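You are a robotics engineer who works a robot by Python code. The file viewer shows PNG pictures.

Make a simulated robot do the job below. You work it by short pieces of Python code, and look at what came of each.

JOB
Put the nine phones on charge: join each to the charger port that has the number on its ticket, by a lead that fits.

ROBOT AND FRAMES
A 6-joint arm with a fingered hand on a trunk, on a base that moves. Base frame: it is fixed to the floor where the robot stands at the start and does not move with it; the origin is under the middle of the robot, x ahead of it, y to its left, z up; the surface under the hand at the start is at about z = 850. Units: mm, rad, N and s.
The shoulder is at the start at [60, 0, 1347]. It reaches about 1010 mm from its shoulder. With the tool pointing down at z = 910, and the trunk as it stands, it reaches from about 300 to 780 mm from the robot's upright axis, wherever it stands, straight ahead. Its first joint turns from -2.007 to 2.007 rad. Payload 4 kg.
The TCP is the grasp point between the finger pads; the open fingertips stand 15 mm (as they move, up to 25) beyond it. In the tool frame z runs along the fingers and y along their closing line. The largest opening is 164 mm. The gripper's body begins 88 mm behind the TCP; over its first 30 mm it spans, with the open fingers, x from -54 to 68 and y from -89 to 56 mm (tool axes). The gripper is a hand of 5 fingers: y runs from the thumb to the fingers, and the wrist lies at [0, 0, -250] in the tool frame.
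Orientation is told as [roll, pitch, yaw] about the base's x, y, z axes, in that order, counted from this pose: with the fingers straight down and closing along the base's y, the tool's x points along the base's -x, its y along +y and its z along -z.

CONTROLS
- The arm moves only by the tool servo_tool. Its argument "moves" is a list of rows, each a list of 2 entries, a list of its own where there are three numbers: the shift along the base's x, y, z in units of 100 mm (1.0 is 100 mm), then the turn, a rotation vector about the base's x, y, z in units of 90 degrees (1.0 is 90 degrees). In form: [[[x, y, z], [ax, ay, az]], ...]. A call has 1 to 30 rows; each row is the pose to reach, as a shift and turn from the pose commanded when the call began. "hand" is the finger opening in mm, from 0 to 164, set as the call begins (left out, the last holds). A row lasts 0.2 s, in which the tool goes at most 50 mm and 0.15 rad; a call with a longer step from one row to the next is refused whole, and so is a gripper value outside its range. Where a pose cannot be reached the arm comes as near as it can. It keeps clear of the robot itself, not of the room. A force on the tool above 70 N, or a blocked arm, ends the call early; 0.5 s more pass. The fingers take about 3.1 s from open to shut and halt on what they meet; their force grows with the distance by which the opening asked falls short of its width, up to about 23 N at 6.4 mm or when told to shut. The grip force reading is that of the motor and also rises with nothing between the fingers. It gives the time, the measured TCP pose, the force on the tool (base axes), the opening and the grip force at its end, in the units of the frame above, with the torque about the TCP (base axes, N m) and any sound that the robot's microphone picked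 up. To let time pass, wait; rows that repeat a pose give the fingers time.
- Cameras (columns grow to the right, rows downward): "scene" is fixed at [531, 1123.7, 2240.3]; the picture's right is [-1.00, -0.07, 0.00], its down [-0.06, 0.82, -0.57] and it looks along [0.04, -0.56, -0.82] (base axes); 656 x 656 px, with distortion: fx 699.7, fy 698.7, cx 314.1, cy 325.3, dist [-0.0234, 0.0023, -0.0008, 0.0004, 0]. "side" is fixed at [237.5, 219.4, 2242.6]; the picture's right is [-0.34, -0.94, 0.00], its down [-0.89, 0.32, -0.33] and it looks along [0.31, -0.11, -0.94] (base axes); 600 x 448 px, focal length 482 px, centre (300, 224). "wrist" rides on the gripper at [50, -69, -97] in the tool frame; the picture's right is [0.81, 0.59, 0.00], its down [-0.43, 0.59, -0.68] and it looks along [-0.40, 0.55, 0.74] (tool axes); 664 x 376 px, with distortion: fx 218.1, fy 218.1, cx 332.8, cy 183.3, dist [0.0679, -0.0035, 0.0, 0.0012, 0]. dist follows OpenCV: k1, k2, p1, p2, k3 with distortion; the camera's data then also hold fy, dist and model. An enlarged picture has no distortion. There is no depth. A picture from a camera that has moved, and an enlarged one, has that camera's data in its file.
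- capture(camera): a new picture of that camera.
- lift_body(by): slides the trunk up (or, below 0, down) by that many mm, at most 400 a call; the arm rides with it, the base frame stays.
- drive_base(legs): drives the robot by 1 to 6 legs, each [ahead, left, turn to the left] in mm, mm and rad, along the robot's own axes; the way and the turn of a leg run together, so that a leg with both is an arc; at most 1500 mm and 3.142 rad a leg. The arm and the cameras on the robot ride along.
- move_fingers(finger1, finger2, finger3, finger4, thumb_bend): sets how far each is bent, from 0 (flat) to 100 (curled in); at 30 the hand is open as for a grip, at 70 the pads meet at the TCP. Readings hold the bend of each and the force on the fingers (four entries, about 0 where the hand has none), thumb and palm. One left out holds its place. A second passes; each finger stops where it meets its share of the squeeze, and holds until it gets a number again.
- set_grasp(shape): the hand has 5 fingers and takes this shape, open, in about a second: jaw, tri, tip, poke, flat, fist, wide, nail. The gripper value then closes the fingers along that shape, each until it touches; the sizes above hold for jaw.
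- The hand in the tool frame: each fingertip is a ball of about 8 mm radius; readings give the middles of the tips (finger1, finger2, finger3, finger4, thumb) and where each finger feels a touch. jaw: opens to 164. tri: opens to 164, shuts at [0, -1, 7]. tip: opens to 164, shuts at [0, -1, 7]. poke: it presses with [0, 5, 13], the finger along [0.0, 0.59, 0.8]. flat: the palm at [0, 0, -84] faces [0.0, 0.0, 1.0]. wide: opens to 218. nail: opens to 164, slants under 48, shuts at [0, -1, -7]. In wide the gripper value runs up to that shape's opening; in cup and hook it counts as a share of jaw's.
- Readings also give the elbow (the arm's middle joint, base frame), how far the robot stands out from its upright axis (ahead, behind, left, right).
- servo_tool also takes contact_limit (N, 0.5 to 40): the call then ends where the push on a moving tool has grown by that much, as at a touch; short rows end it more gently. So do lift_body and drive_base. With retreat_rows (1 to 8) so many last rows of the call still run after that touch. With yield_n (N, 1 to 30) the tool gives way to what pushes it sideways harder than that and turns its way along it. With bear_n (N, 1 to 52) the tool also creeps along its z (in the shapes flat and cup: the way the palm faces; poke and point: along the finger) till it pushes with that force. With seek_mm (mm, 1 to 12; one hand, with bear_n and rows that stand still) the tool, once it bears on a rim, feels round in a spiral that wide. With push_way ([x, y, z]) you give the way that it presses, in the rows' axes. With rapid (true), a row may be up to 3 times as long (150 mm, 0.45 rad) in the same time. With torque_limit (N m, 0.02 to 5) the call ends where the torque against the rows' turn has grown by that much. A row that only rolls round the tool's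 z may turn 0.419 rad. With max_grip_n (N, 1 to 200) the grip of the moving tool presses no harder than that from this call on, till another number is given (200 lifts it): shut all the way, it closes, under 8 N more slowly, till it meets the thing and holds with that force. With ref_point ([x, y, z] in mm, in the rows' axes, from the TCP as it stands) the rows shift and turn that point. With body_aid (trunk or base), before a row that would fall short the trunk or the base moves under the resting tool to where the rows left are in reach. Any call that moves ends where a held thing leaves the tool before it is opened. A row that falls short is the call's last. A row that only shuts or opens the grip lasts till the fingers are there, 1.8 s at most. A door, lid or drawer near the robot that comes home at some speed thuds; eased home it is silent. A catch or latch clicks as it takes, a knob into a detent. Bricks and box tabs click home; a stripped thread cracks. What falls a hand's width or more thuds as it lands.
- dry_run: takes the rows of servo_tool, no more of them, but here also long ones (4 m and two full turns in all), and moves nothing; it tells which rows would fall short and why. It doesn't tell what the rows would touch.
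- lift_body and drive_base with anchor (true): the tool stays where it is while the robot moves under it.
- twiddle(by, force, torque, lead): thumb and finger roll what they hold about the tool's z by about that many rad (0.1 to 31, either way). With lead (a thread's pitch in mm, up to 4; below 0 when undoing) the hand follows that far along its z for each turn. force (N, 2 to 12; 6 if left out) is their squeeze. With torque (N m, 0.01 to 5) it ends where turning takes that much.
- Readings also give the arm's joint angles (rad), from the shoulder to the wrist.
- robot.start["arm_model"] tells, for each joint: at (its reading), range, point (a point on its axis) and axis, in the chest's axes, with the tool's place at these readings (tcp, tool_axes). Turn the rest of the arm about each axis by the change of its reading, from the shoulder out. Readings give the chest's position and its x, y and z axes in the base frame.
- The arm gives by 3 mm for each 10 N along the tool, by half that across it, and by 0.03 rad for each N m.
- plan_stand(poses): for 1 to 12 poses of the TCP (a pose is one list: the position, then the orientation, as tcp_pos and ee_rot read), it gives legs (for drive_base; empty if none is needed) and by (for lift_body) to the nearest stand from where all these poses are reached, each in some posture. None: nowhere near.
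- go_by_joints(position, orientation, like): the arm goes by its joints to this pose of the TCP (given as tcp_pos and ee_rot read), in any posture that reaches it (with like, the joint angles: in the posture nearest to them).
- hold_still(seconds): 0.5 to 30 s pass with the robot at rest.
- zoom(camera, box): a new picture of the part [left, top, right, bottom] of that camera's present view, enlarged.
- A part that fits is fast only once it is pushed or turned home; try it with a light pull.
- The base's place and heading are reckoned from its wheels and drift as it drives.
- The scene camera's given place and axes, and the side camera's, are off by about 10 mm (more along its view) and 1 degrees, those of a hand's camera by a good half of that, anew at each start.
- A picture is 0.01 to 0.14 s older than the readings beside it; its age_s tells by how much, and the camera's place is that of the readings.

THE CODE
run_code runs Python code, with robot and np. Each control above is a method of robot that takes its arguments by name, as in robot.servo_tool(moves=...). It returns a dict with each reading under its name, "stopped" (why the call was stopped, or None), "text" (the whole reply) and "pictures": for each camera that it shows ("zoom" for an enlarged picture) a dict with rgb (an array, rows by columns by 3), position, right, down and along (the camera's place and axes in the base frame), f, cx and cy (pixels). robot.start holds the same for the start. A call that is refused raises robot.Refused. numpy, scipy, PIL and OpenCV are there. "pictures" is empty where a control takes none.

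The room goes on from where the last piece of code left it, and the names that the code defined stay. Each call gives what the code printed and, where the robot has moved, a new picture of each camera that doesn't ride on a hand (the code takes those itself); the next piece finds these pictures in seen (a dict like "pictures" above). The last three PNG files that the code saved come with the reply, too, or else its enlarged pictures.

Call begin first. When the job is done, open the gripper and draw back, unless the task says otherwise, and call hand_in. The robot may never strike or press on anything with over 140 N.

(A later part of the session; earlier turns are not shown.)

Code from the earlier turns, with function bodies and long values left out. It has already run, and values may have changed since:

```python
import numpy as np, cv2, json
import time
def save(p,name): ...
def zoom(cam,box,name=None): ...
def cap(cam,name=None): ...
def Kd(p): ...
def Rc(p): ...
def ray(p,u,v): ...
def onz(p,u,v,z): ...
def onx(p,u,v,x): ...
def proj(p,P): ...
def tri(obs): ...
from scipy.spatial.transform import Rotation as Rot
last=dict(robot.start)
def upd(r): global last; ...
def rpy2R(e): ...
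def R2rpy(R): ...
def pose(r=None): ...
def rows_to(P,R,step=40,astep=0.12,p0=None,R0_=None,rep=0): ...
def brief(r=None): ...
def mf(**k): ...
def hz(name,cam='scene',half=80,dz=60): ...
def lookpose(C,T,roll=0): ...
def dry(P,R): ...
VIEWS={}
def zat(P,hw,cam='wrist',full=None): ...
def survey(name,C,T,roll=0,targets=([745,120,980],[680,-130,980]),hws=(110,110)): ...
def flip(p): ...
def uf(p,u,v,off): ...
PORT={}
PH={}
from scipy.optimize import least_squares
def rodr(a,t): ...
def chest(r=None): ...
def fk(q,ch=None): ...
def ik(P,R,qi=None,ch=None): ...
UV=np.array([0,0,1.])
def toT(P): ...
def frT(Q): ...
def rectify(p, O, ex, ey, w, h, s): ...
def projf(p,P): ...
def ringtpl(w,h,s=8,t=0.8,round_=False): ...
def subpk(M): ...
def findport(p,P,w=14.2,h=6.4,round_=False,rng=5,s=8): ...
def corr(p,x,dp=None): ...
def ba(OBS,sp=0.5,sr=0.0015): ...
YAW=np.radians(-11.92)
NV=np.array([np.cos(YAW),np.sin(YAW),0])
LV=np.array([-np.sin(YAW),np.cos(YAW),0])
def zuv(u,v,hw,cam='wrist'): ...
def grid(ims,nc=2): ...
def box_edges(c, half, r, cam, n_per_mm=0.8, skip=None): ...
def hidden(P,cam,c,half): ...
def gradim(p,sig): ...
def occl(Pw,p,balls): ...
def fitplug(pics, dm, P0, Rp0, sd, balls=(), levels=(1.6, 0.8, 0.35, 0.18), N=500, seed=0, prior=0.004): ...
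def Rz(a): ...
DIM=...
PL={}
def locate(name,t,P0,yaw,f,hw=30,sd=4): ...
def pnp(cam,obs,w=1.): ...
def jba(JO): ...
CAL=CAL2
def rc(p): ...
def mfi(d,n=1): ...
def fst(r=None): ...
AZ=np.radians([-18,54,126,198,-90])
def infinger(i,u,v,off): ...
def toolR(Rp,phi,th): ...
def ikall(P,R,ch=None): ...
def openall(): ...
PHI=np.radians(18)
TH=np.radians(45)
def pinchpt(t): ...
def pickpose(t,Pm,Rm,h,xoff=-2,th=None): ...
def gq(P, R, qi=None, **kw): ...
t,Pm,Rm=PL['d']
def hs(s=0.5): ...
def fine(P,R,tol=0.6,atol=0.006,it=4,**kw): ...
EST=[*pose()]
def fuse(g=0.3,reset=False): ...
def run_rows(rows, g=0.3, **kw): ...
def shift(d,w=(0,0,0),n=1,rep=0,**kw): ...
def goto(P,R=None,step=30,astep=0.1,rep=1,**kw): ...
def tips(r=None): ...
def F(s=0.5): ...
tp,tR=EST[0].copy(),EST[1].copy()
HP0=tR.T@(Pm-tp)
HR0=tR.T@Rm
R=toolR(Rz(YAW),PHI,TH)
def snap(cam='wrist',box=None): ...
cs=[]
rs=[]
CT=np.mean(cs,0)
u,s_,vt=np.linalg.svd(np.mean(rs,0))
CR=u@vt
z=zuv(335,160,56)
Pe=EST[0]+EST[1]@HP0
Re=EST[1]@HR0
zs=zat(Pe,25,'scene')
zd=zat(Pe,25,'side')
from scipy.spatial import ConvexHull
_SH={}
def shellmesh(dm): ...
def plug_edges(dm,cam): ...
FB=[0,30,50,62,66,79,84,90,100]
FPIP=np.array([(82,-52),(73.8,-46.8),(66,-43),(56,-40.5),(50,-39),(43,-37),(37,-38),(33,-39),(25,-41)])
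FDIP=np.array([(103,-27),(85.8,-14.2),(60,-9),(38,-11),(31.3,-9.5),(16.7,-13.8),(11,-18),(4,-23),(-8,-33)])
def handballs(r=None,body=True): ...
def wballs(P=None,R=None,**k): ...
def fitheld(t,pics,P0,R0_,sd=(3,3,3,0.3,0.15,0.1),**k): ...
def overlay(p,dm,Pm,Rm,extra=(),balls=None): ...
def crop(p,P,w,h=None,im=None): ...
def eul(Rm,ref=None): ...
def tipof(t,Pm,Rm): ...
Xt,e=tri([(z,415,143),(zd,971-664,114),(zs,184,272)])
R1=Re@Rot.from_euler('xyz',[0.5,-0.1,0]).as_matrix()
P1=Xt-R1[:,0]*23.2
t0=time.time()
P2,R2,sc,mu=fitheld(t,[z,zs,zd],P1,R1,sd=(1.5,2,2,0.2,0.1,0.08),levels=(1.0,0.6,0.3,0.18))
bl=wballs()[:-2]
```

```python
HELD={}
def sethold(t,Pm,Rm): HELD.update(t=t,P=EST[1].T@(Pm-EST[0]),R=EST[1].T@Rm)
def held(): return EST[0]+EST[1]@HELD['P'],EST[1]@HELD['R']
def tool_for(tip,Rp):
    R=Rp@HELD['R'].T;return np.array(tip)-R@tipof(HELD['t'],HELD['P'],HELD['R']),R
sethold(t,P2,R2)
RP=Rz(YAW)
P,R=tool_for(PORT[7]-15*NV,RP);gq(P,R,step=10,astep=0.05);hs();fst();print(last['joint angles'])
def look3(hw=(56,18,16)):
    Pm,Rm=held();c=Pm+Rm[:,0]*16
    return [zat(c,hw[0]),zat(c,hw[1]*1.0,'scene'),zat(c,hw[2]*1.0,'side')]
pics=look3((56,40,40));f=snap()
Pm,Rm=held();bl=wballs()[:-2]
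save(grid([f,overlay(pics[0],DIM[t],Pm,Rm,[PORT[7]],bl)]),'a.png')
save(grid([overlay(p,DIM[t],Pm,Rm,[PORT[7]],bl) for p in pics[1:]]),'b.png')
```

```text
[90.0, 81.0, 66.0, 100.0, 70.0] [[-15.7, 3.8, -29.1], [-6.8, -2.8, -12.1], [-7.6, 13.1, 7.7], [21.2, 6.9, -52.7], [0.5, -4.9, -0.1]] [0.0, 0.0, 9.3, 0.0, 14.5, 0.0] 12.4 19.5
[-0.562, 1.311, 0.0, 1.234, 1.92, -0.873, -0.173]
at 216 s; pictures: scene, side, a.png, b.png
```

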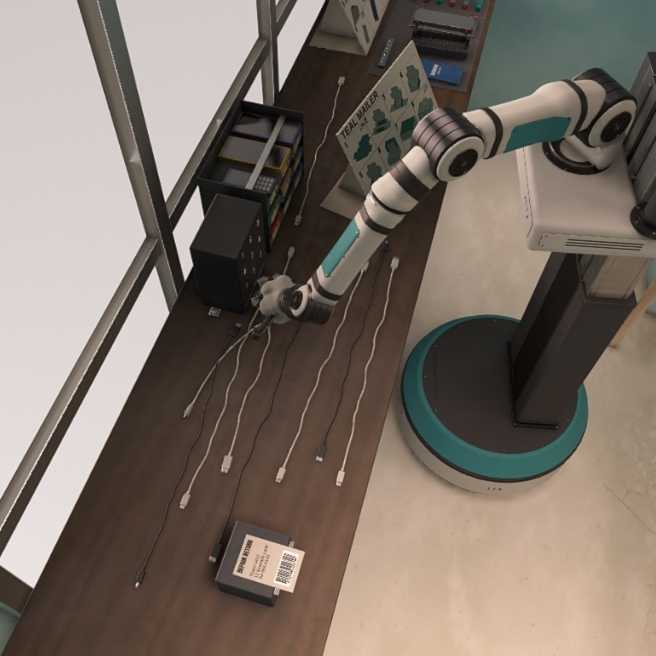

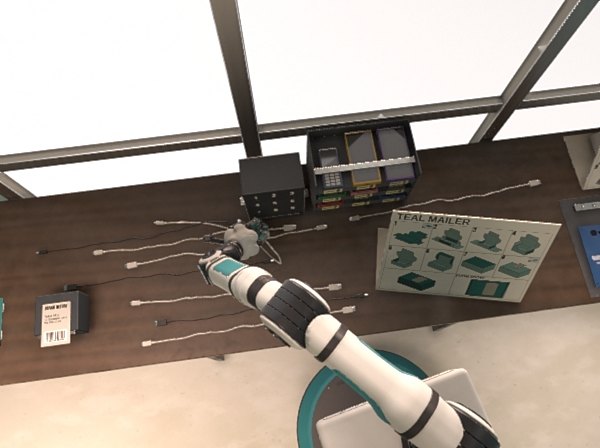

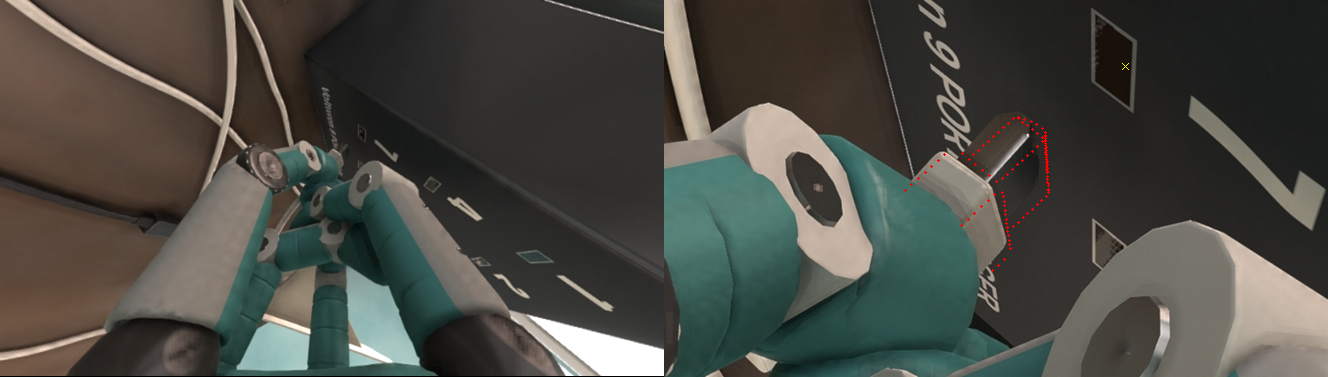

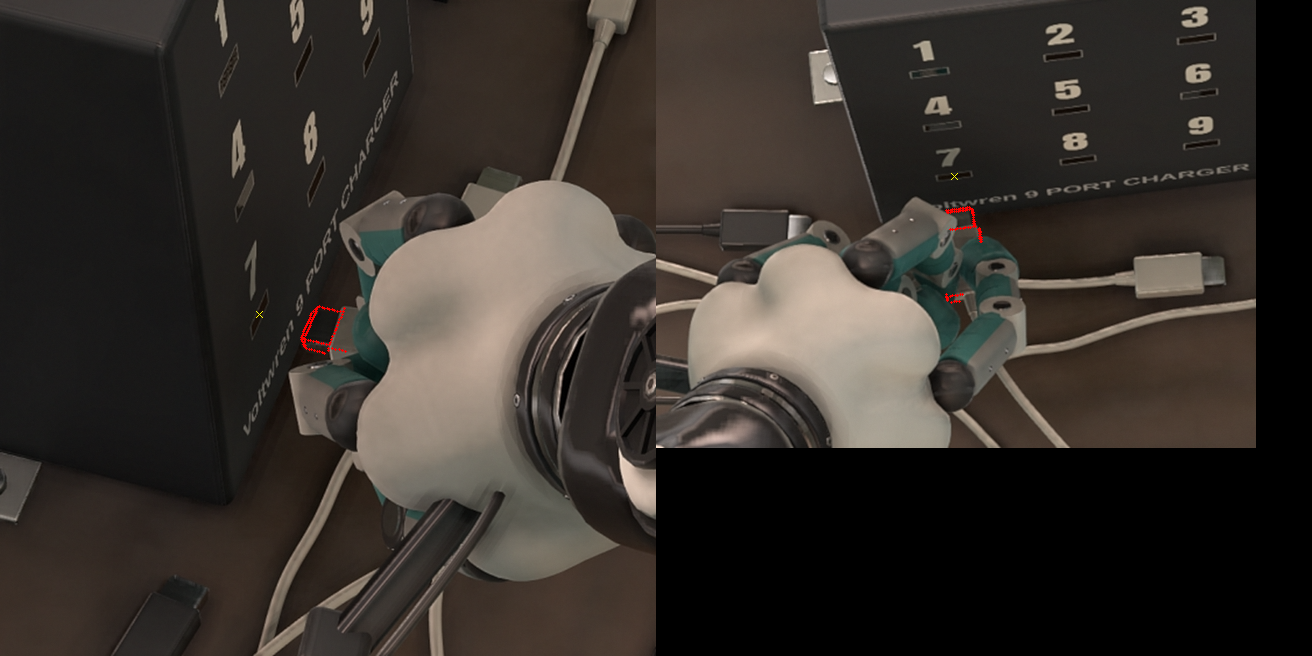

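```python
ALLP={('c',k):(PORT[k],(14.2,6.4,False)) for k in PORT}
ALLP.update({('p',k):(PH[k],(7.2,7.2,True) if k in(2,4,6) else (10.2,4.4,False)) for k in PH})
USED=set()
def applyd(p,d):
    q=dict(p);dR=Rot.from_rotvec(d[3:]).as_matrix();c=p['tp']
    q['position']=c+dR@(p['position']-c)+d[:3];q['right'],q['down'],q['along']=Rc(p)@dR.T;return q
def wrist_refine(pics,verbose=True,maxn=6):
    # find free ports in the wrist pictures; returns the correction of the tool pose
    f=snap();bl=wballs()[:-2];obs=[]
    if HELD:
        Pm,Rm=held();bl=bl+[(Pm+Rm[:,0]*x,7.5) for x in(-10,0,10,18)]
    cand=[]
    for k,(X,sh) in ALLP.items():
        if k in USED: continue
        C=np.array([X+LV*a*sh[0]*0.55+UV*b*sh[1]*0.55 for a,b in((0,0),(1,1),(1,-1),(-1,1),(-1,-1))])
        if ((C-f['position'])@f['along']).min()<20: continue
        uv=projf(f,C)
        if uv.min()<8 or uv[:,0].max()>655 or uv[:,1].max()>368 or occl(C,f,bl).sum()>1: continue
        cand.append((np.linalg.norm(X-EST[0]),k))
    for _,k in sorted(cand)[:maxn]:
        X,sh=ALLP[k];z=zat(X,50,full=f);o=findport(z,X,*sh,rng=4)
        if o and o[1]>0.45: obs.append((z,X,o[0],k))
    def res(d):
        r=[(projf(applyd(z,d),X)[0]-uv)/z['f']*np.linalg.norm(X-z['position'])/0.15 for z,X,uv,k in obs]
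        return np.r_[np.ravel(r),d[:3]/0.8,d[3:]/0.003]
    s=least_squares(res,np.zeros(6),loss='soft_l1')
    if verbose: print('ports',[o[3] for o in obs],'corr',toT(s.x[:3]),(s.x[3:]*1000).round(1),'res',(s.fun[:-6]*0.15).round(1))
    return s.x
d=wrist_refine(pics);pics[0]=applyd(pics[0],d)
for sd_ in range(3):
    P2,R2,sc,mu=fitheld(t,pics,Pm,Rm,sd=(1.2,1.5,1.5,0.15,0.08,0.06),levels=(0.8,0.5,0.3,0.18),seed=sd_);print(toT(tipof(t,P2,R2))-toT(PORT[7]),eul(R2),sc)
save(grid([cv2.resize(crop(p,P2+R2[:,0]*16,w,im=overlay(p,DIM[t],P2,R2,[PORT[7]],balls=bl)),(440,440)) for p,w in zip(pics,(300,150,150))],3),'a.png')
fw=[(toT(c)[0]+r-toT(P2+R2[:,0]*14)[0]) for c,r in wballs()];print(np.round(np.array(fw[:45]).reshape(5,9).max(1),1),max(fw[45:]))
print((tips()-P2)@R2)
```

```text
ports [('c', 7), ('c', 4), ('c', 8), ('c', 1), ('c', 2)] corr [ 0.45 -0.03  1.37] [ 0.5 -2.2 -0.3] res [ 0. -0.  0.  0.  0. -0.  0.  0. -0.  0.]
[-14.62   1.97   0.74] [2.2  2.36 5.69] 0.3492258060950212
[-14.59   1.99   0.69] [2.32 2.41 6.08] 0.34575374815727383
[-14.6    1.98   0.67] [2.24 2.64 5.95] 0.34613370692489576
[ -7.6  -7.4  -9.9 -22.7 -10.4] -30.10064566223059
[[-34.57  19.83  23.89]
 [-17.46  19.75  12.99]
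 [ -6.3   -2.89  10.06]
 [-18.53  43.15  57.46]
 [ -4.52  18.09   7.36]]
at 216 s; pictures: a.png
```

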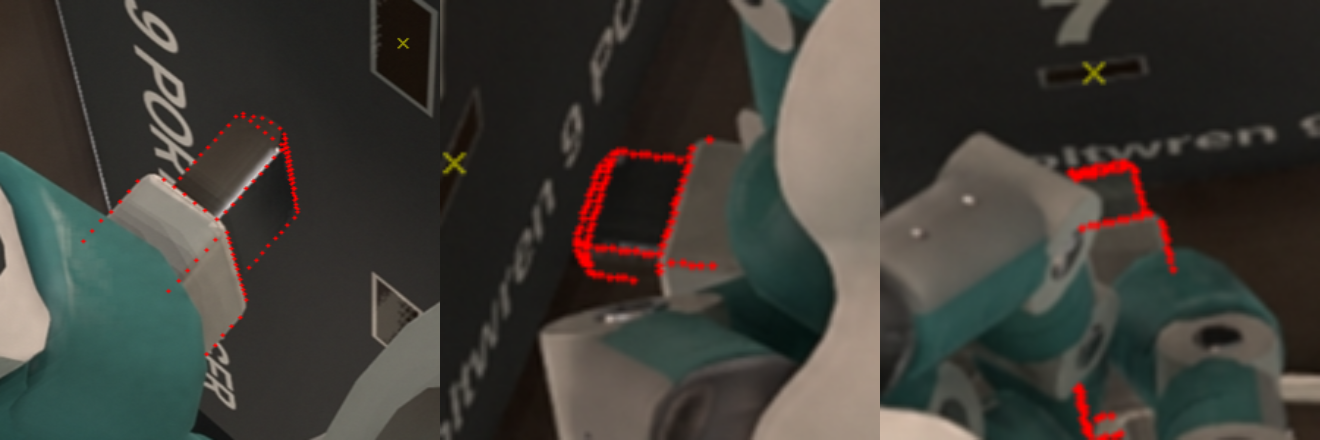

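```python
def applyest(d):
    EST[0]=EST[0]+d[:3];EST[1]=Rot.from_rotvec(d[3:]).as_matrix()@EST[1]
applyest(d);sethold(t,P2,R2)
def measure(target=None,sd=(0.8,1,1,0.07,0.05,0.05),name='a.png',levels=(0.6,0.35,0.18),use=(0,1,2),refine=True,show=True):
    t=HELD['t']
    if refine: applyest(wrist_refine(None))
    pics=look3((56,40,40));Pm,Rm=held()
    P2,R2,sc,mu=fitheld(t,[pics[i] for i in use],Pm,Rm,sd=sd,levels=levels,N=400)
    print('tip',toT(tipof(t,P2,R2))-(toT(target) if target is not None else 0),'rpy',eul(R2),'score',round(sc,2),'chg',mu[:3].round(1),np.degrees(mu[3:]).round(1))
    bl=wballs()[:-2];ex=[] if target is None else [target]
    ims=[cv2.resize(crop(p,P2+R2[:,0]*14,w,im=overlay(p,DIM[t],P2,R2,ex,balls=bl) if k==0 else None),(360,360),interpolation=cv2.INTER_CUBIC) for k in((0,1) if show==2 else (0,)) for p,w in zip(pics,(300,160,160))]
    if name: save(grid(ims,3),name)
    sethold(t,P2,R2);LASTM.update(pics=pics,P=P2,R=R2,ims=ims,sc=sc);return P2,R2
LASTM={}
def overlay(p,dm,Pm,Rm,extra=(),balls=None):
    im=p['rgb'].copy();E,D,W=plug_edges(dm,Rm.T@(p['position']-Pm));E=E@Rm.T+Pm
    if balls is not None: E=E[~occl(E,p,balls)]
    big=p['f']/np.linalg.norm(Pm-p['position'])>5;H,W_=im.shape[:2]
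    for (u,v) in projf(p,E):
        u,v=int(round(u)),int(round(v))
        if big: cv2.circle(im,(u,v),1,(255,0,0),-1)
        elif 0<=u<W_ and 0<=v<H: im[v,u]=(255,0,0)
    for X in extra:
        u,v=projf(p,X)[0];cv2.drawMarker(im,(int(round(u)),int(round(v))),(255,255,0),cv2.MARKER_TILTED_CROSS,5,1)
    return im
P,R=tool_for(PORT[7]-4*NV,RP);goto(P,R,step=4,astep=0.03);hs();fst()
measure(PORT[7],show=2)
```

```text
[91.0, 81.0, 66.0, 100.0, 70.0] [[-15.7, 3.8, -29.1], [-8.0, -2.8, -12.3], [-6.8, 13.9, 8.1], [21.2, 6.9, -52.7], [0.5, -4.9, -0.1]] [0.0, 0.0, 9.7, 0.1, 14.9, 0.1] 12.4 19.5
ports [('c', 7), ('c', 4), ('c', 8), ('c', 1), ('c', 2)] corr [-0.11  0.89  0.07] [ 0.7 -0.1  0.1] res [-0. -0.  0.  0. -0. -0.  0.  0. -0. -0.]
tip [-4.04  0.78 -0.1 ] rpy [1.19 0.62 0.5 ] score 0.32 chg [ 0.  -0.1  0. ] [1.2 0.5 0.4]
at 218 s; pictures: scene, side, a.png
```

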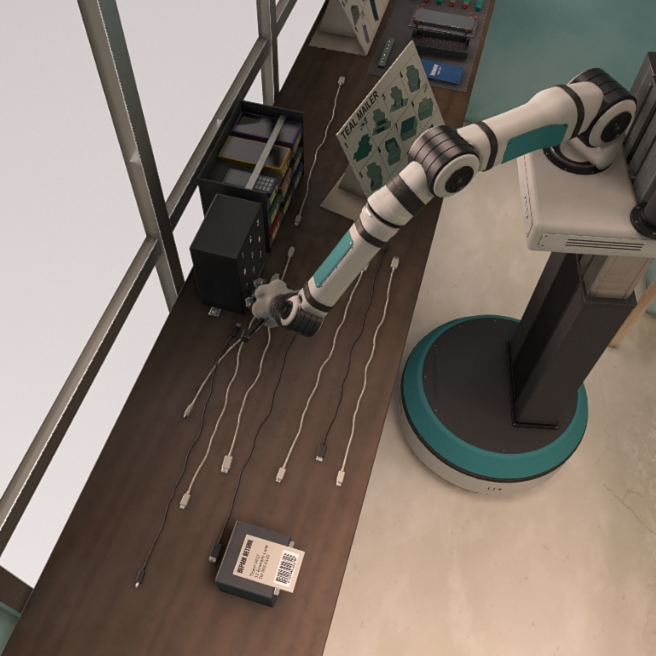

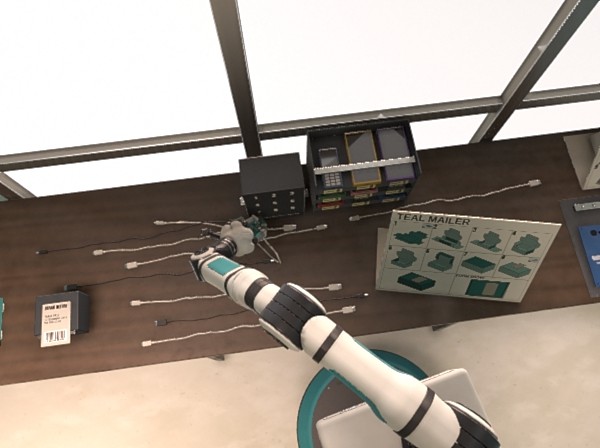

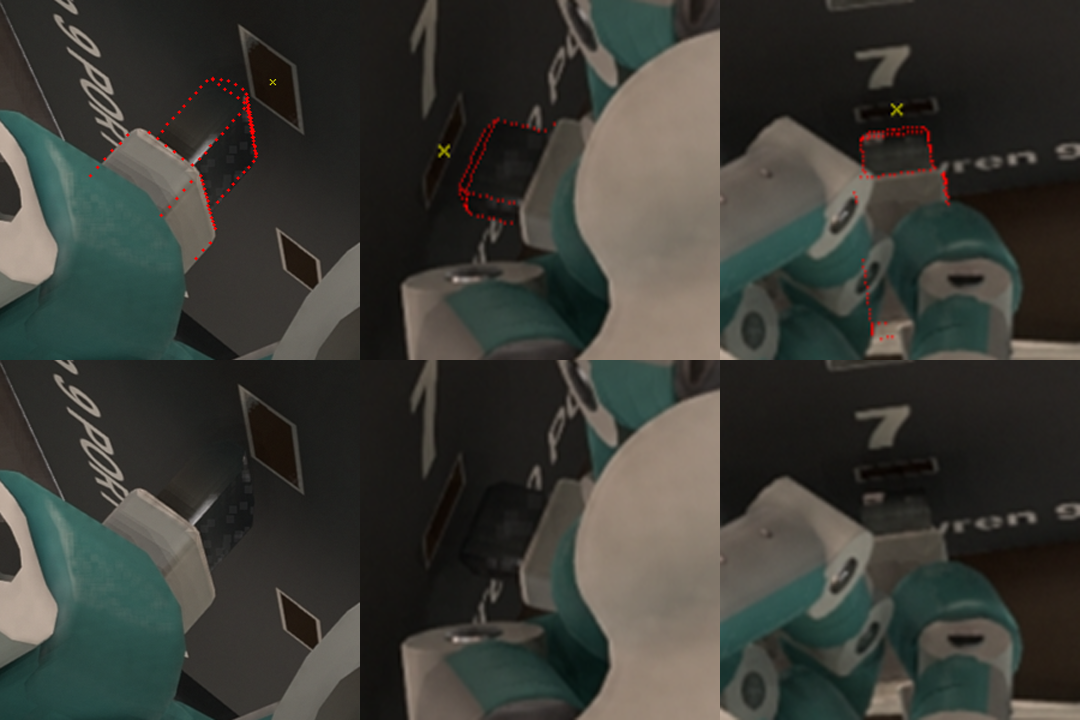

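```python
def snd(r): 
    return [l for l in r['text'].split('\n') if any(w in l.lower() for w in('sound','click','heard','thud'))]
def depth(target): 
    Pm,Rm=held();return toT(tipof(HELD['t'],Pm,Rm))-toT(target)
P,R=tool_for(PORT[7]-2*NV,RP);goto(P,R,step=4,astep=0.03,g=0.1);F0=F(1.0)
for i in range(14):
    r=shift(NV*1.0,rep=1,g=0.05);Fm=toT(F()-F0);print(depth(PORT[7]),Fm,last['finger forces'][2],last['finger forces'][4],snd(r),snd(last),r['stopped'])
    if Fm[0]<-6 or np.hypot(Fm[1],Fm[2])>5: break
measure(PORT[7],show=2)
```

```text
[-1.18 -0.11 -0.18] [ 0.03 -0.16  0.24] 9.2 14.6 [] [] None
[-0.24 -0.1  -0.2 ] [ 0.   -0.3   0.31] 9.8 15.5 [] [] None
[ 0.74 -0.1  -0.28] [-0.38  0.14  0.21] 9.4 14.6 [] [] None
[ 1.66 -0.14 -0.38] [-1.4  -0.01  0.04] 9.3 15.9 [] [] None
[ 2.57 -0.14 -0.42] [-1.9   0.01 -0.05] 10.2 16.0 [] [] None
[ 3.48 -0.11 -0.52] [-2.75  0.92  0.2 ] 8.5 15.2 [] [] None
[ 4.41 -0.14 -0.55] [-3.68  0.66 -0.03] 9.5 17.0 [] [] None
[ 5.31 -0.16 -0.6 ] [-2.87  0.24  0.49] 9.2 14.5 [] [] None
[ 7.33 -1.95 -1.92] [-0.72 -0.34  0.3 ] 0.1 0.0 [] [] stopped in row 2: the held thing left the tool; the commanded pose is now the measured one
[ 8.31 -1.9  -1.89] [-0.72  0.13  0.64] 0.0 0.0 [] [] None
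[ 9.24 -1.85 -1.85] [-1.19 -0.17  0.86] 0.1 0.0 [] [] None
[10.15 -1.83 -1.81] [-1.48 -0.76  0.72] 0.0 0.1 [] [] None
[11.07 -1.82 -1.82] [-0.6  -0.08  0.6 ] 0.0 0.0 [] [] None
[12.   -1.83 -1.85] [-0.29 -0.19  0.52] 0.0 0.0 [] [] None
ports [('c', 1)] corr [0.28 0.1  0.08] [-0.1  0.4  0.1] res [ 0. -0.]
tip [10.42 -1.86 -0.86] rpy [ 2.58 -1.5   2.84] score 0.13 chg [-1.8 -1.3  0.3] [ 2.7 -1.5  2.9]
at 237 s; pictures: scene, side, a.png
```

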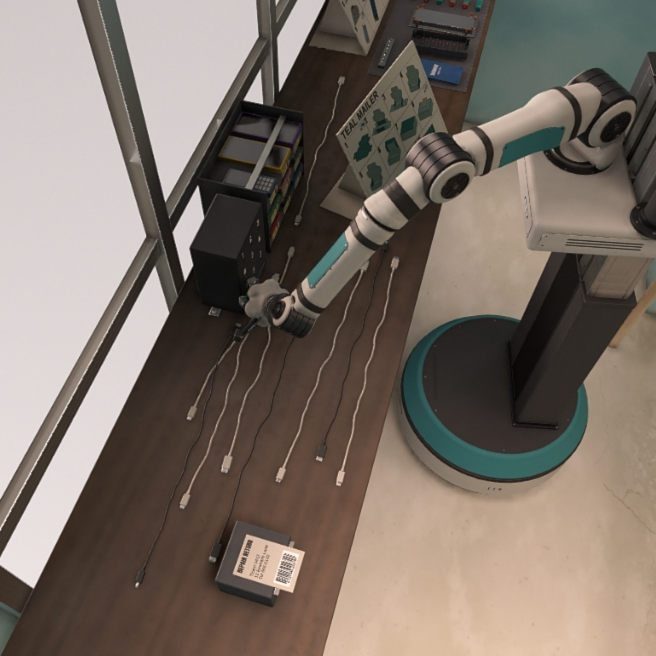

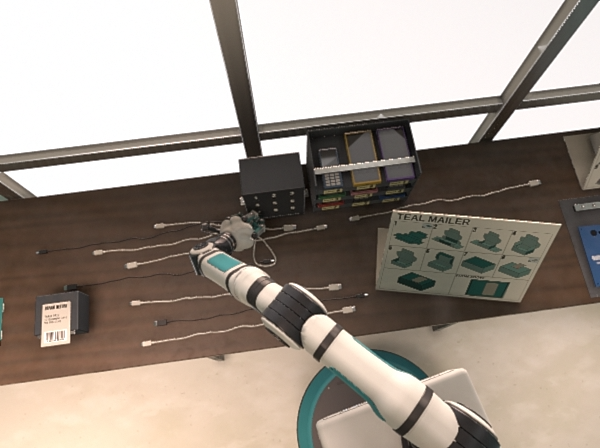

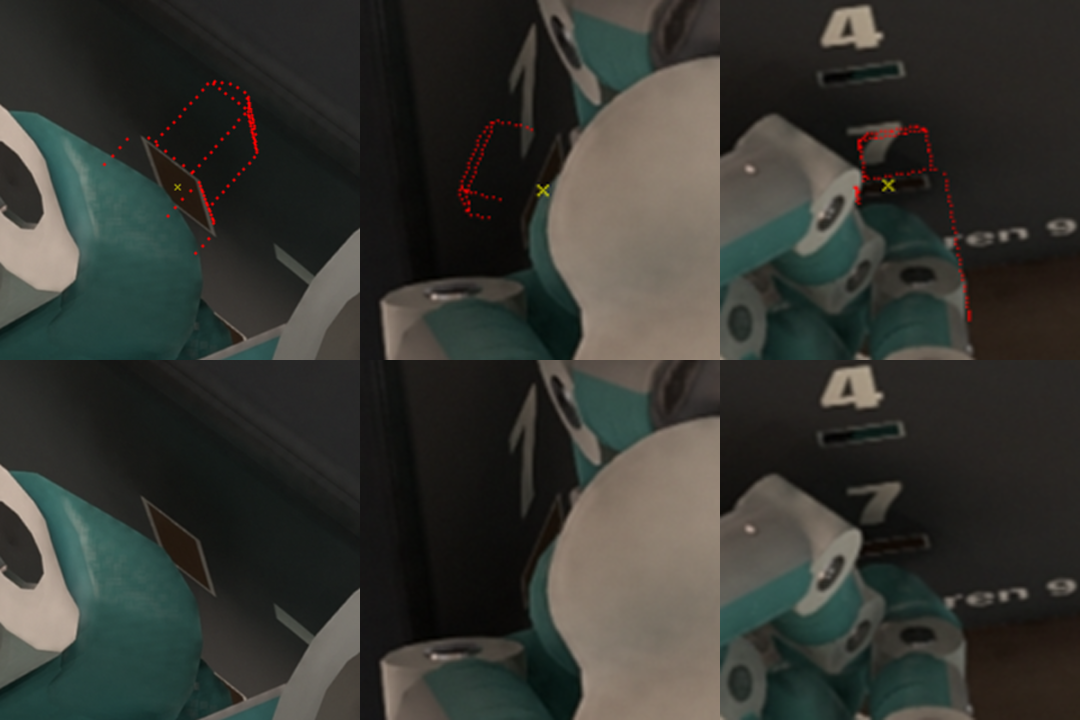

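```python
HELD.clear()
goto(EST[0]-30*NV,step=10);goto(EST[0]-70*NV+[0,0,90],toolR(RP,PHI,TH),step=20)
goto([520,330,1100],step=30)
def topview(n0=300,n1=880,l0=-150,l1=900,s=1.2,cam='side',z=853,name=None,gridl=True):
    O=frT([(n0+n1)/2,(l0+l1)/2,z]);f=snap(cam)
    uv=projf(f,frT(np.array([[a,b,z] for a in(n0,n1) for b in(l0,l1)])));H,W=f['rgb'].shape[:2]
    lo=np.maximum(uv.min(0),0);hi=np.minimum(uv.max(0),[W,H]);need=s*np.linalg.norm(O-f['position'])/f['f']
    out=None;tw=min(W,W/need*1.0);th=tw*H/W
    nx=int(np.ceil((hi[0]-lo[0])/(tw*0.92)));ny=int(np.ceil((hi[1]-lo[1])/(th*0.92)))
    for i in range(nx):
        for j in range(ny):
            zz=zuv(lo[0]+(i+.5)*(hi[0]-lo[0])/nx,lo[1]+(j+.5)*(hi[1]-lo[1])/ny,tw/2,cam)
            im,ok=rectify(zz,O,-LV,-NV,l1-l0,n1-n0,s)
            if out is None: out=np.zeros_like(im)
            ok=cv2.erode(ok.astype(np.uint8),np.ones((3,3)))>0;out[ok]=im[ok]
    out=(255*(out/255.)**0.75).astype(np.uint8)
    if gridl:
        for n in range(int(np.ceil(n0/100))*100,int(n1)+1,100):
            y=int((n1-n)*s);cv2.putText(out,str(n),(2,y+4),0,0.38,(0,255,255),1)
            for l in range(int(np.ceil(l0/100))*100,int(l1)+1,100):
                x=int((l1-l)*s);cv2.drawMarker(out,(x,y),(0,255,255),cv2.MARKER_CROSS,5,1)
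        for l in range(int(np.ceil(l0/100))*100,int(l1)+1,100): cv2.putText(out,str(l),(int((l1-l)*s)-12,out.shape[0]-4),0,0.38,(0,255,255),1)
    if name: save(out,name)
    return out
topview(480,800,50,700,1.6,'scene',name='a.png');topview(480,800,50,700,1.6,'side',name='b.png');
```

```text
at 242 s; pictures: scene, side, a.png, b.png
```

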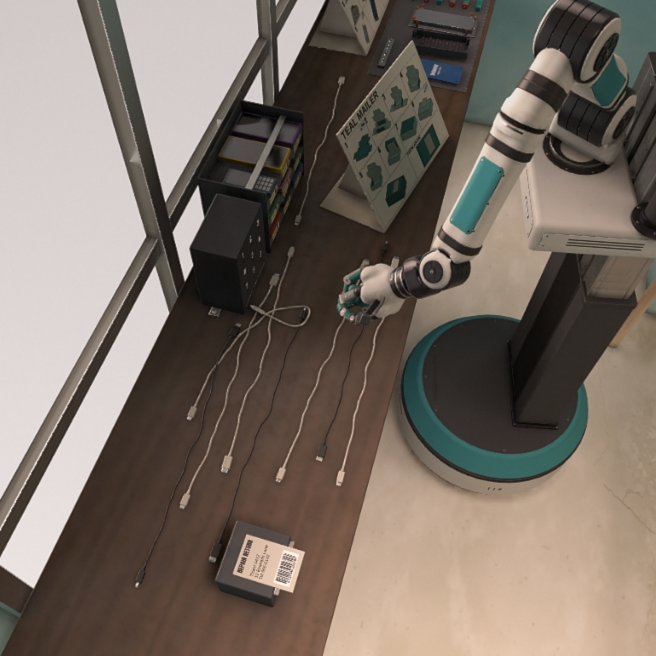

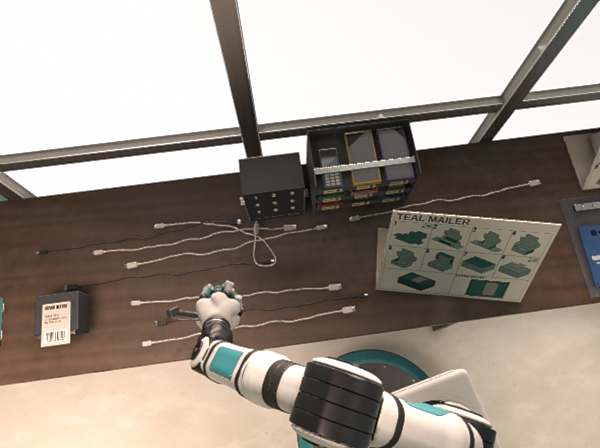

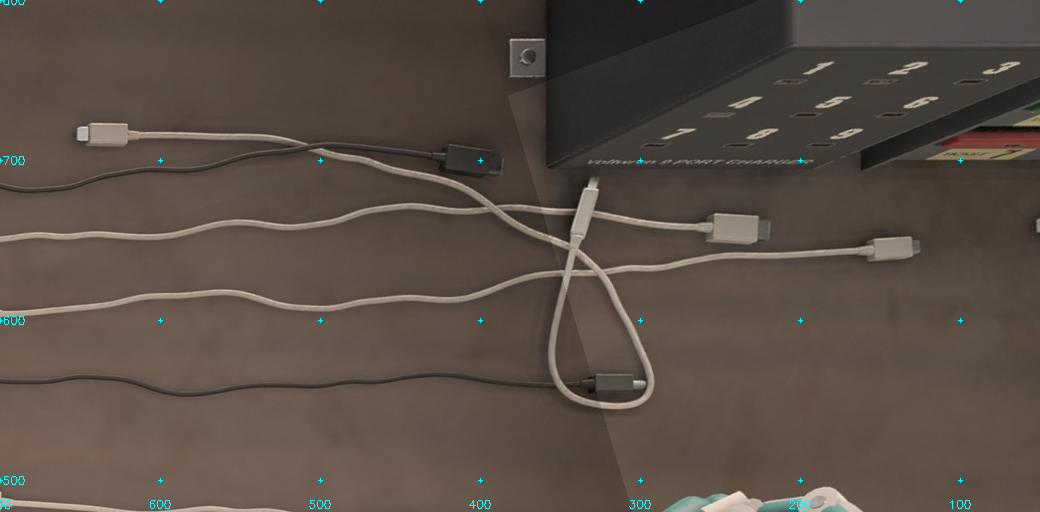

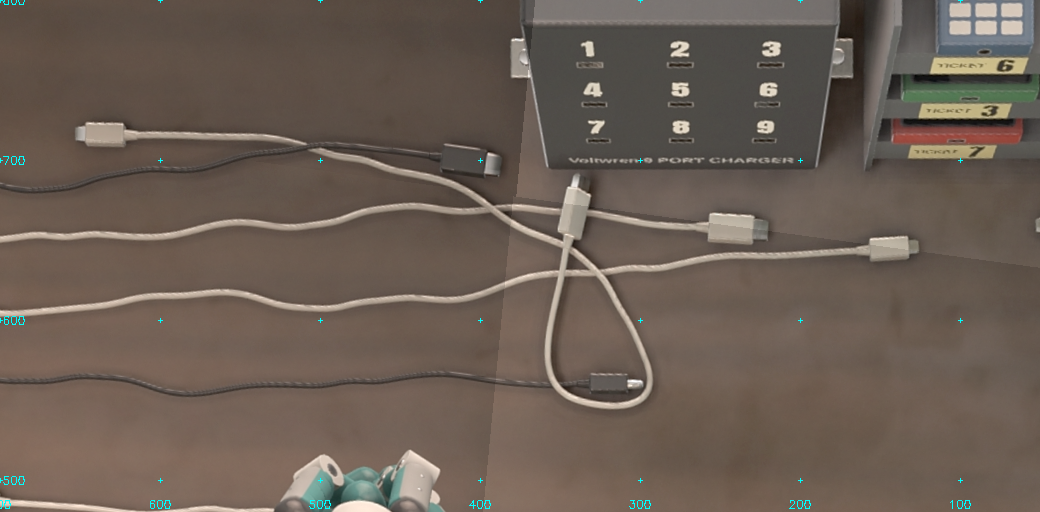

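```python
mfi({4:30,2:30},2);mfi({1:30},2);mfi({0:30},2);mfi({3:30},3);fst()
mfi({2:100},3);mfi({1:61,3:61},2);fst()
PHI=np.radians(-54);AV=np.array([np.cos(PHI),np.sin(PHI),0]);PAIR=[1,3]
t,Pm,Rm=PL['e']
P,R=pickpose(t,Pm,Rm,150)
gq(np.array([520,200,1050.]),toolR(Rz(np.radians(-50)),PHI,TH));print(last['joint angles'])
gq(P,R);print(last['joint angles'])
P,R=pickpose(t,Pm,Rm,10);gq(P,R,step=20);hs()
z=zat(Pm,70);P2,R2,sc,mu=fitplug([z],DIM[t],Pm,Rm,[2,2,0,0,0,0.05],balls=wballs()[:-2]);print(P2-Pm,sc);print((tips()-Pm)@Rm)
save(grid([snap(),overlay(z,DIM[t],P2,R2,tips()[PAIR])]),'a.png')
```

```text
[30.0, 30.0, 30.0, 33.0, 30.0] [[86.6, -28.1, 6.4], [53.4, 73.9, 7.4], [-52.5, 71.1, 6.3], [-79.9, -26.5, 7.0], [0.3, -90.0, 7.0]] [0.0, 0.0, 0.1, 0.0, 0.1, 0.1] 0.1 90.8
[30.0, 61.0, 100.0, 61.0, 30.0] [[86.6, -28.1, 6.4], [16.4, 22.1, 8.0], [11.7, -16.9, -46.8], [-25.1, -7.9, 7.1], [0.4, -94.0, 6.2]] [0.1, 0.0, 0.1, 0.0, 0.0, 0.0] 0.1 93.6
[-0.77, 0.761, 0.0, 1.936, 2.039, -0.915, 1.93]
[-0.429, 0.874, 0.0, 1.831, 2.484, -1.103, 2.143]
[-0.38  2.46  0.  ] 0.6502153031136266
[[ 54.3  -53.5   70.53]
 [ -2.28 -26.12  11.36]
 [-20.8    0.6   70.43]
 [ -2.95  25.08  11.93]
 [ 56.14  54.97  72.6 ]]
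at 269 s; pictures: scene, side, a.png
```

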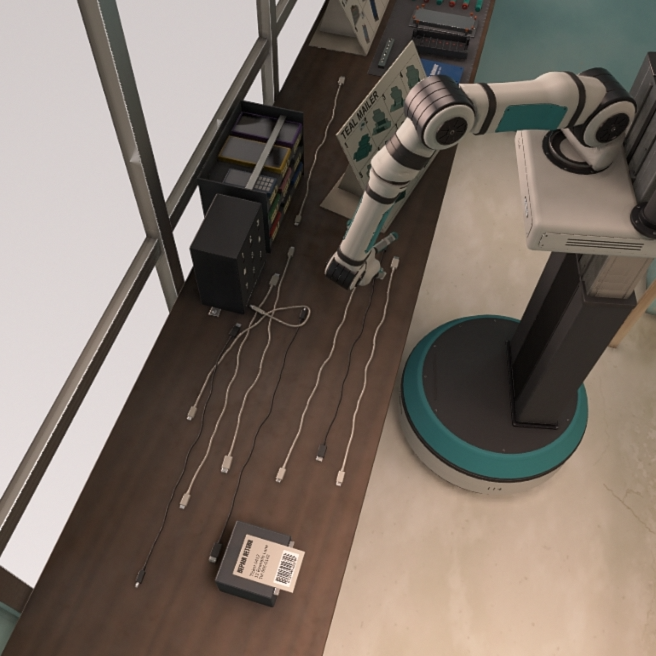

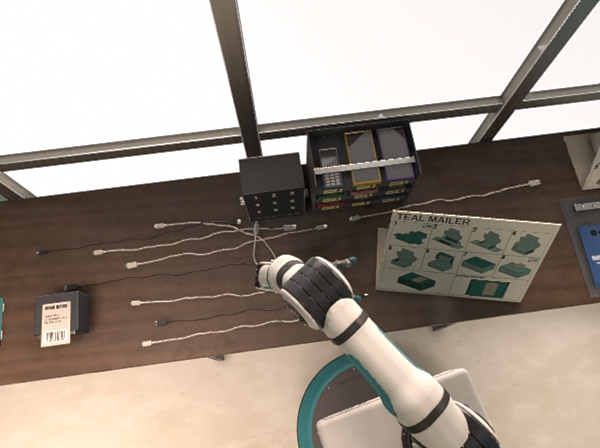

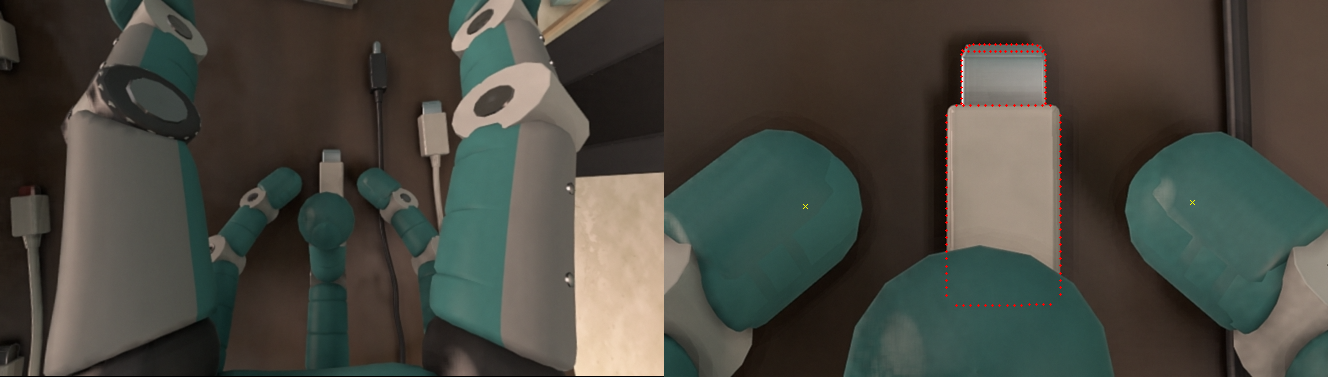

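```python
Pm,Rm=P2,R2
mfi({1:64,3:64});fst()
P,R=pickpose(t,Pm,Rm,5);goto(P,R);F0=F()
def log(Pm,Rm):
    T=(tips()-Pm)@Rm;tc=last.get('touch') or [None]*5
    print('b',[last['bend'][i] for i in PAIR],'f',[last['finger forces'][i] for i in PAIR],'tips',T[PAIR].round(1).tolist(),'touch',[None if tc[i] is None else ((EST[0]+EST[1]@np.array(tc[i])-Pm)@Rm).round(1).tolist() for i in PAIR],'F',(np.array(last.get('mean force',last['wrist_force']))@Rm).round(1))
for i in range(9):
    r=shift([0,0,-1],rep=1,g=0.15);Fm=F()-F0;log(Pm,Rm)
    if Fm[2]>2.5: break
ims=[]
for b in (65,66,67,68,70,72):
    mfi({1:b,3:b});log(Pm,Rm);z=zat(Pm,56);ims.append(crop(z,Pm,440,360,overlay(z,DIM[t],Pm,Rm,tips()[PAIR])))
save(grid(ims,3),'a.png')
```

```text
[30.0, 64.0, 100.0, 64.0, 30.0] [[86.6, -28.1, 6.4], [12.5, 16.6, 7.5], [11.7, -16.9, -46.8], [-18.5, -6.1, 7.7], [0.4, -94.0, 6.2]] [0.0, 0.1, 0.0, 0.0, 0.1, 0.0] 0.2 93.6
b [64.0, 64.0] f [0.0, 0.0] tips [[-1.5, -19.7, 7.1], [-1.2, 18.7, 7.2]] touch [None, None] F [-0.2  0.4 -0.4]
b [64.0, 64.0] f [0.1, 0.0] tips [[-1.3, -19.6, 6.1], [-1.0, 18.8, 6.1]] touch [None, None] F [-0.2  0.2  0.2]
b [64.0, 64.0] f [1.3, 1.2] tips [[-1.9, -18.2, 5.4], [-3.2, 18.6, 4.3]] touch [[1.9, -15.7, -3.4], [-0.1, 15.5, -4.1]] F [0.1 0.4 1.9]
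b [64.0, 64.0] f [2.8, 4.1] tips [[-2.5, -18.1, 5.2], [-4.0, 19.9, 4.1]] touch [[2.0, -14.9, -4.9], [-0.7, 15.6, -5.4]] F [0.1 0.2 5.6]
b [66.0, 65.0] f [1.9, 1.3] tips [[-3.5, -16.6, 5.6], [-2.2, 17.6, 5.6]] touch [[0.6, -13.2, -3.0], [1.1, 14.7, -3.0]] F [ 0.1 -0.2  2.6]
b [66.0, 66.0] f [1.8, 2.7] tips [[-2.7, -16.9, 4.2], [-1.9, 16.9, 5.1]] touch [[0.7, -13.2, -3.6], [0.9, 12.6, -3.4]] F [-0.   0.3  3.2]
b [66.0, 67.0] f [4.2, 4.3] tips [[-0.4, -15.5, 5.9], [-0.6, 13.0, 5.6]] touch [[0.3, -11.4, 0.7], [0.8, 7.2, 1.7]] F [-0.3  0.4  3.4]
b [67.0, 65.0] f [7.0, 7.3] tips [[-0.9, -11.6, 5.9], [0.3, 15.4, 4.9]] touch [[0.6, -7.8, 0.9], [1.6, 11.6, -0.3]] F [ 0.1 -0.6  4. ]
b [67.0, 65.0] f [6.4, 5.6] tips [[3.0, -11.0, 5.7], [3.9, 15.1, 5.9]] touch [[2.4, -5.4, 4.2], [4.7, 9.5, 3.8]] F [-0.3 -0.9  4.5]
b [68.0, 65.0] f [4.7, 6.1] tips [[1.3, -11.6, 6.7], [4.9, 14.7, 5.9]] touch [[1.2, -6.1, 4.2], [3.2, 9.9, 4.2]] F [0.1 1.1 3. ]
at 283 s; pictures: scene, side, a.png
```

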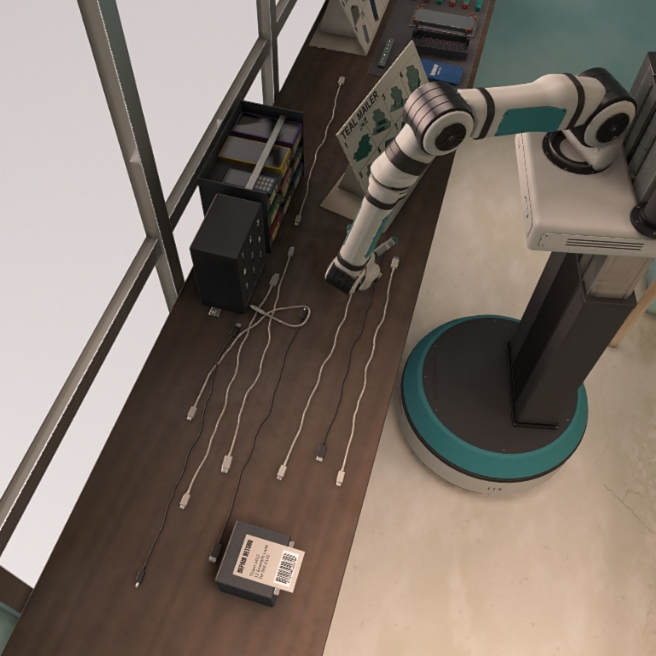

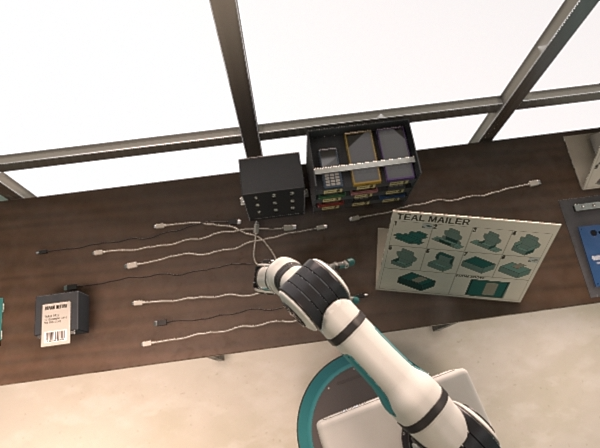

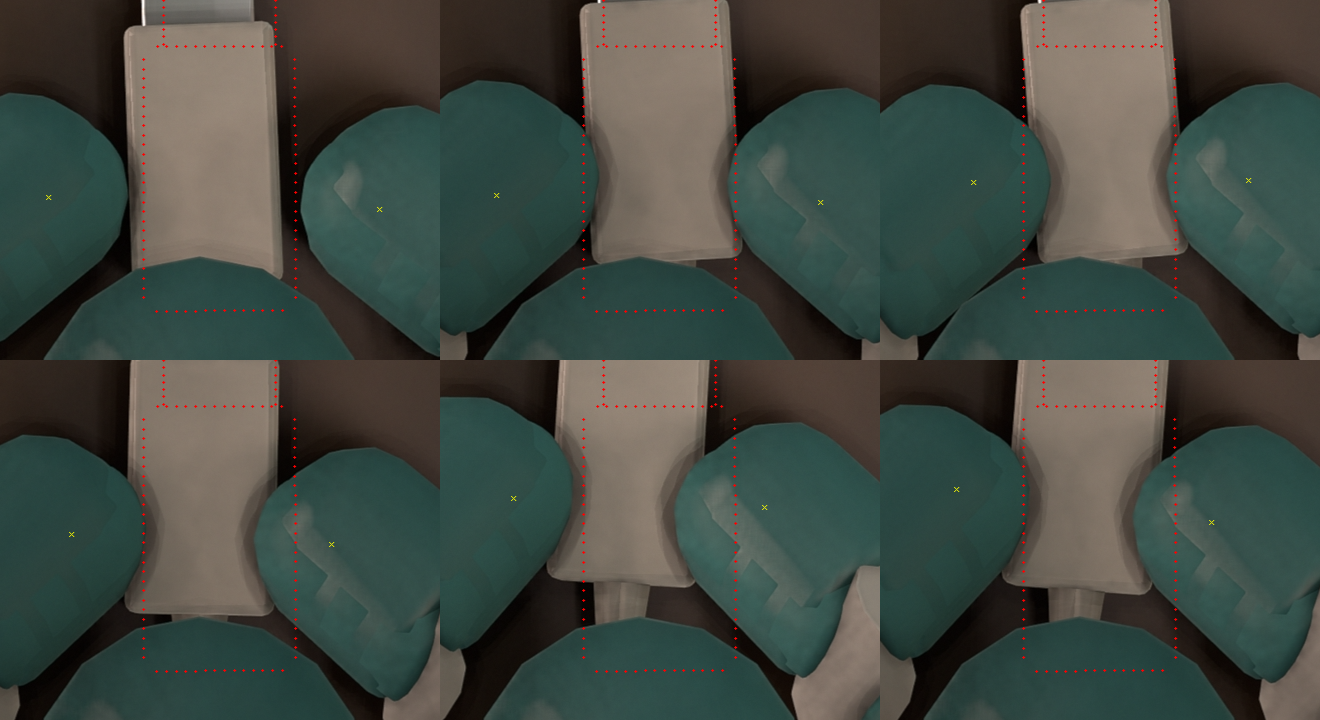

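```python
def refit(Pm,Rm,sd=(2,1.5,0,0,0,0.06)):
    z=zat(Pm+Rm[:,0]*4,60);P2,R2,sc,mu=fitplug([z],DIM[t],Pm,Rm,sd,balls=wballs()[:-2],levels=(1.0,0.5,0.25));return P2,R2,crop(z,P2+R2[:,0]*4,330,370,overlay(z,DIM[t],P2,R2,tips()[PAIR])),sc
Pm,Rm,im,sc=refit(Pm+Rm[:,0]*9+Rm[:,1]*1.5,Rm);ims=[im];log(Pm,Rm)
mfi({1:80});log(Pm,Rm);mfi({3:80});log(Pm,Rm);hs(2);log(Pm,Rm)
Pm,Rm,im,sc=refit(Pm,Rm);ims.append(im);log(Pm,Rm)
for i in range(8):
    r=shift([0,0,-1],rep=1,g=0);Fm=F()-F0;log(Pm,Rm)
    if Fm[2]>20 or r['stopped']: break
Pm,Rm,im,sc=refit(Pm,Rm);ims.append(im);log(Pm,Rm);print(pose()[0]-EST[0])
save(grid(ims,3),'a.png')
```

```text
b [68.0, 65.0] f [4.7, 6.1] tips [[-6.1, -13.6, 6.7], [-4.5, 12.9, 5.9]] touch [[-6.6, -8.2, 4.2], [-5.9, 8.0, 4.2]] F [-0.   1.1  3. ]
b [70.0, 65.0] f [6.1, 6.3] tips [[-5.4, -11.7, 10.1], [-5.8, 12.3, 7.4]] touch [[-4.1, -7.8, 2.2], [-5.4, 7.0, 4.1]] F [0.5 0.8 3.4]
b [70.0, 67.0] f [7.3, 6.3] tips [[-5.9, -12.1, 9.9], [-5.7, 12.1, 7.9]] touch [[-3.6, -8.5, 2.9], [-5.3, 7.3, 5.1]] F [0.1 0.5 4.3]
b [70.0, 66.0] f [7.3, 6.5] tips [[-5.9, -12.1, 9.9], [-5.7, 12.1, 7.9]] touch [[-4.3, -9.4, 2.9], [-6.0, 6.4, 6.3]] F [0.  0.4 4.7]
b [70.0, 66.0] f [7.3, 6.5] tips [[-6.2, -11.6, 9.9], [-5.9, 12.5, 7.9]] touch [[-4.5, -9.0, 2.9], [-6.2, 6.9, 6.3]] F [0.  0.4 4.7]
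b [70.0, 66.0] f [7.4, 6.5] tips [[-6.2, -11.6, 8.9], [-5.9, 12.5, 6.9]] touch [[-4.6, -8.7, 2.3], [-5.5, 7.5, 4.7]] F [0.  0.1 4.8]
b [70.0, 66.0] f [8.7, 6.3] tips [[-5.4, -10.6, 8.3], [-6.5, 13.6, 4.8]] touch [[-3.6, -8.3, 1.4], [-4.3, 8.7, 2.6]] F [0.4 0.  5.3]
b [70.0, 66.0] f [8.8, 6.9] tips [[-5.6, -11.6, 8.1], [-4.5, 12.5, 5.3]] touch [[-3.6, -7.7, -0.1], [-5.5, 6.7, 2.1]] F [1.4 0.3 7.3]
b [70.0, 66.0] f [9.9, 6.9] tips [[-5.6, -11.6, 7.1], [-4.5, 12.5, 4.3]] touch [[-1.9, -8.7, 0.9], [-4.7, 7.9, 2.1]] F [ 1.  -0.2  8.1]
b [70.0, 66.0] f [10.3, 8.7] tips [[-7.6, -11.6, 10.4], [-7.2, 13.2, 6.9]] touch [[-5.8, -7.9, 4.1], [-6.4, 9.0, 4.1]] F [ 0.5  0.7 10.6]
b [71.0, 66.0] f [11.4, 9.2] tips [[-7.6, -11.6, 9.4], [-6.7, 12.1, 6.2]] touch [[-4.8, -8.8, 3.5], [-6.9, 8.7, 3.5]] F [-0.7 -0.5 11.6]
b [71.0, 66.0] f [12.7, 10.2] tips [[-6.5, -10.6, 9.5], [-6.5, 12.6, 5.0]] touch [[-4.8, -7.4, 3.0], [-5.7, 8.3, 3.4]] F [-1.5 -0.6 13.6]
b [71.0, 66.0] f [12.7, 10.3] tips [[-6.6, -10.6, 8.6], [-6.5, 12.6, 4.0]] touch [[-4.5, -8.3, 2.2], [-6.2, 8.0, 2.3]] F [-1.6 -0.5 13.6]
b [71.0, 66.0] f [12.7, 10.3] tips [[-5.5, -10.5, 8.6], [-4.9, 12.8, 4.0]] touch [[-3.4, -8.2, 2.2], [-4.7, 8.2, 2.3]] F [-1.6 -0.5 13.6]
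[ 0.6 -0.7 -0.6]
at 295 s; pictures: scene, side, a.png
```

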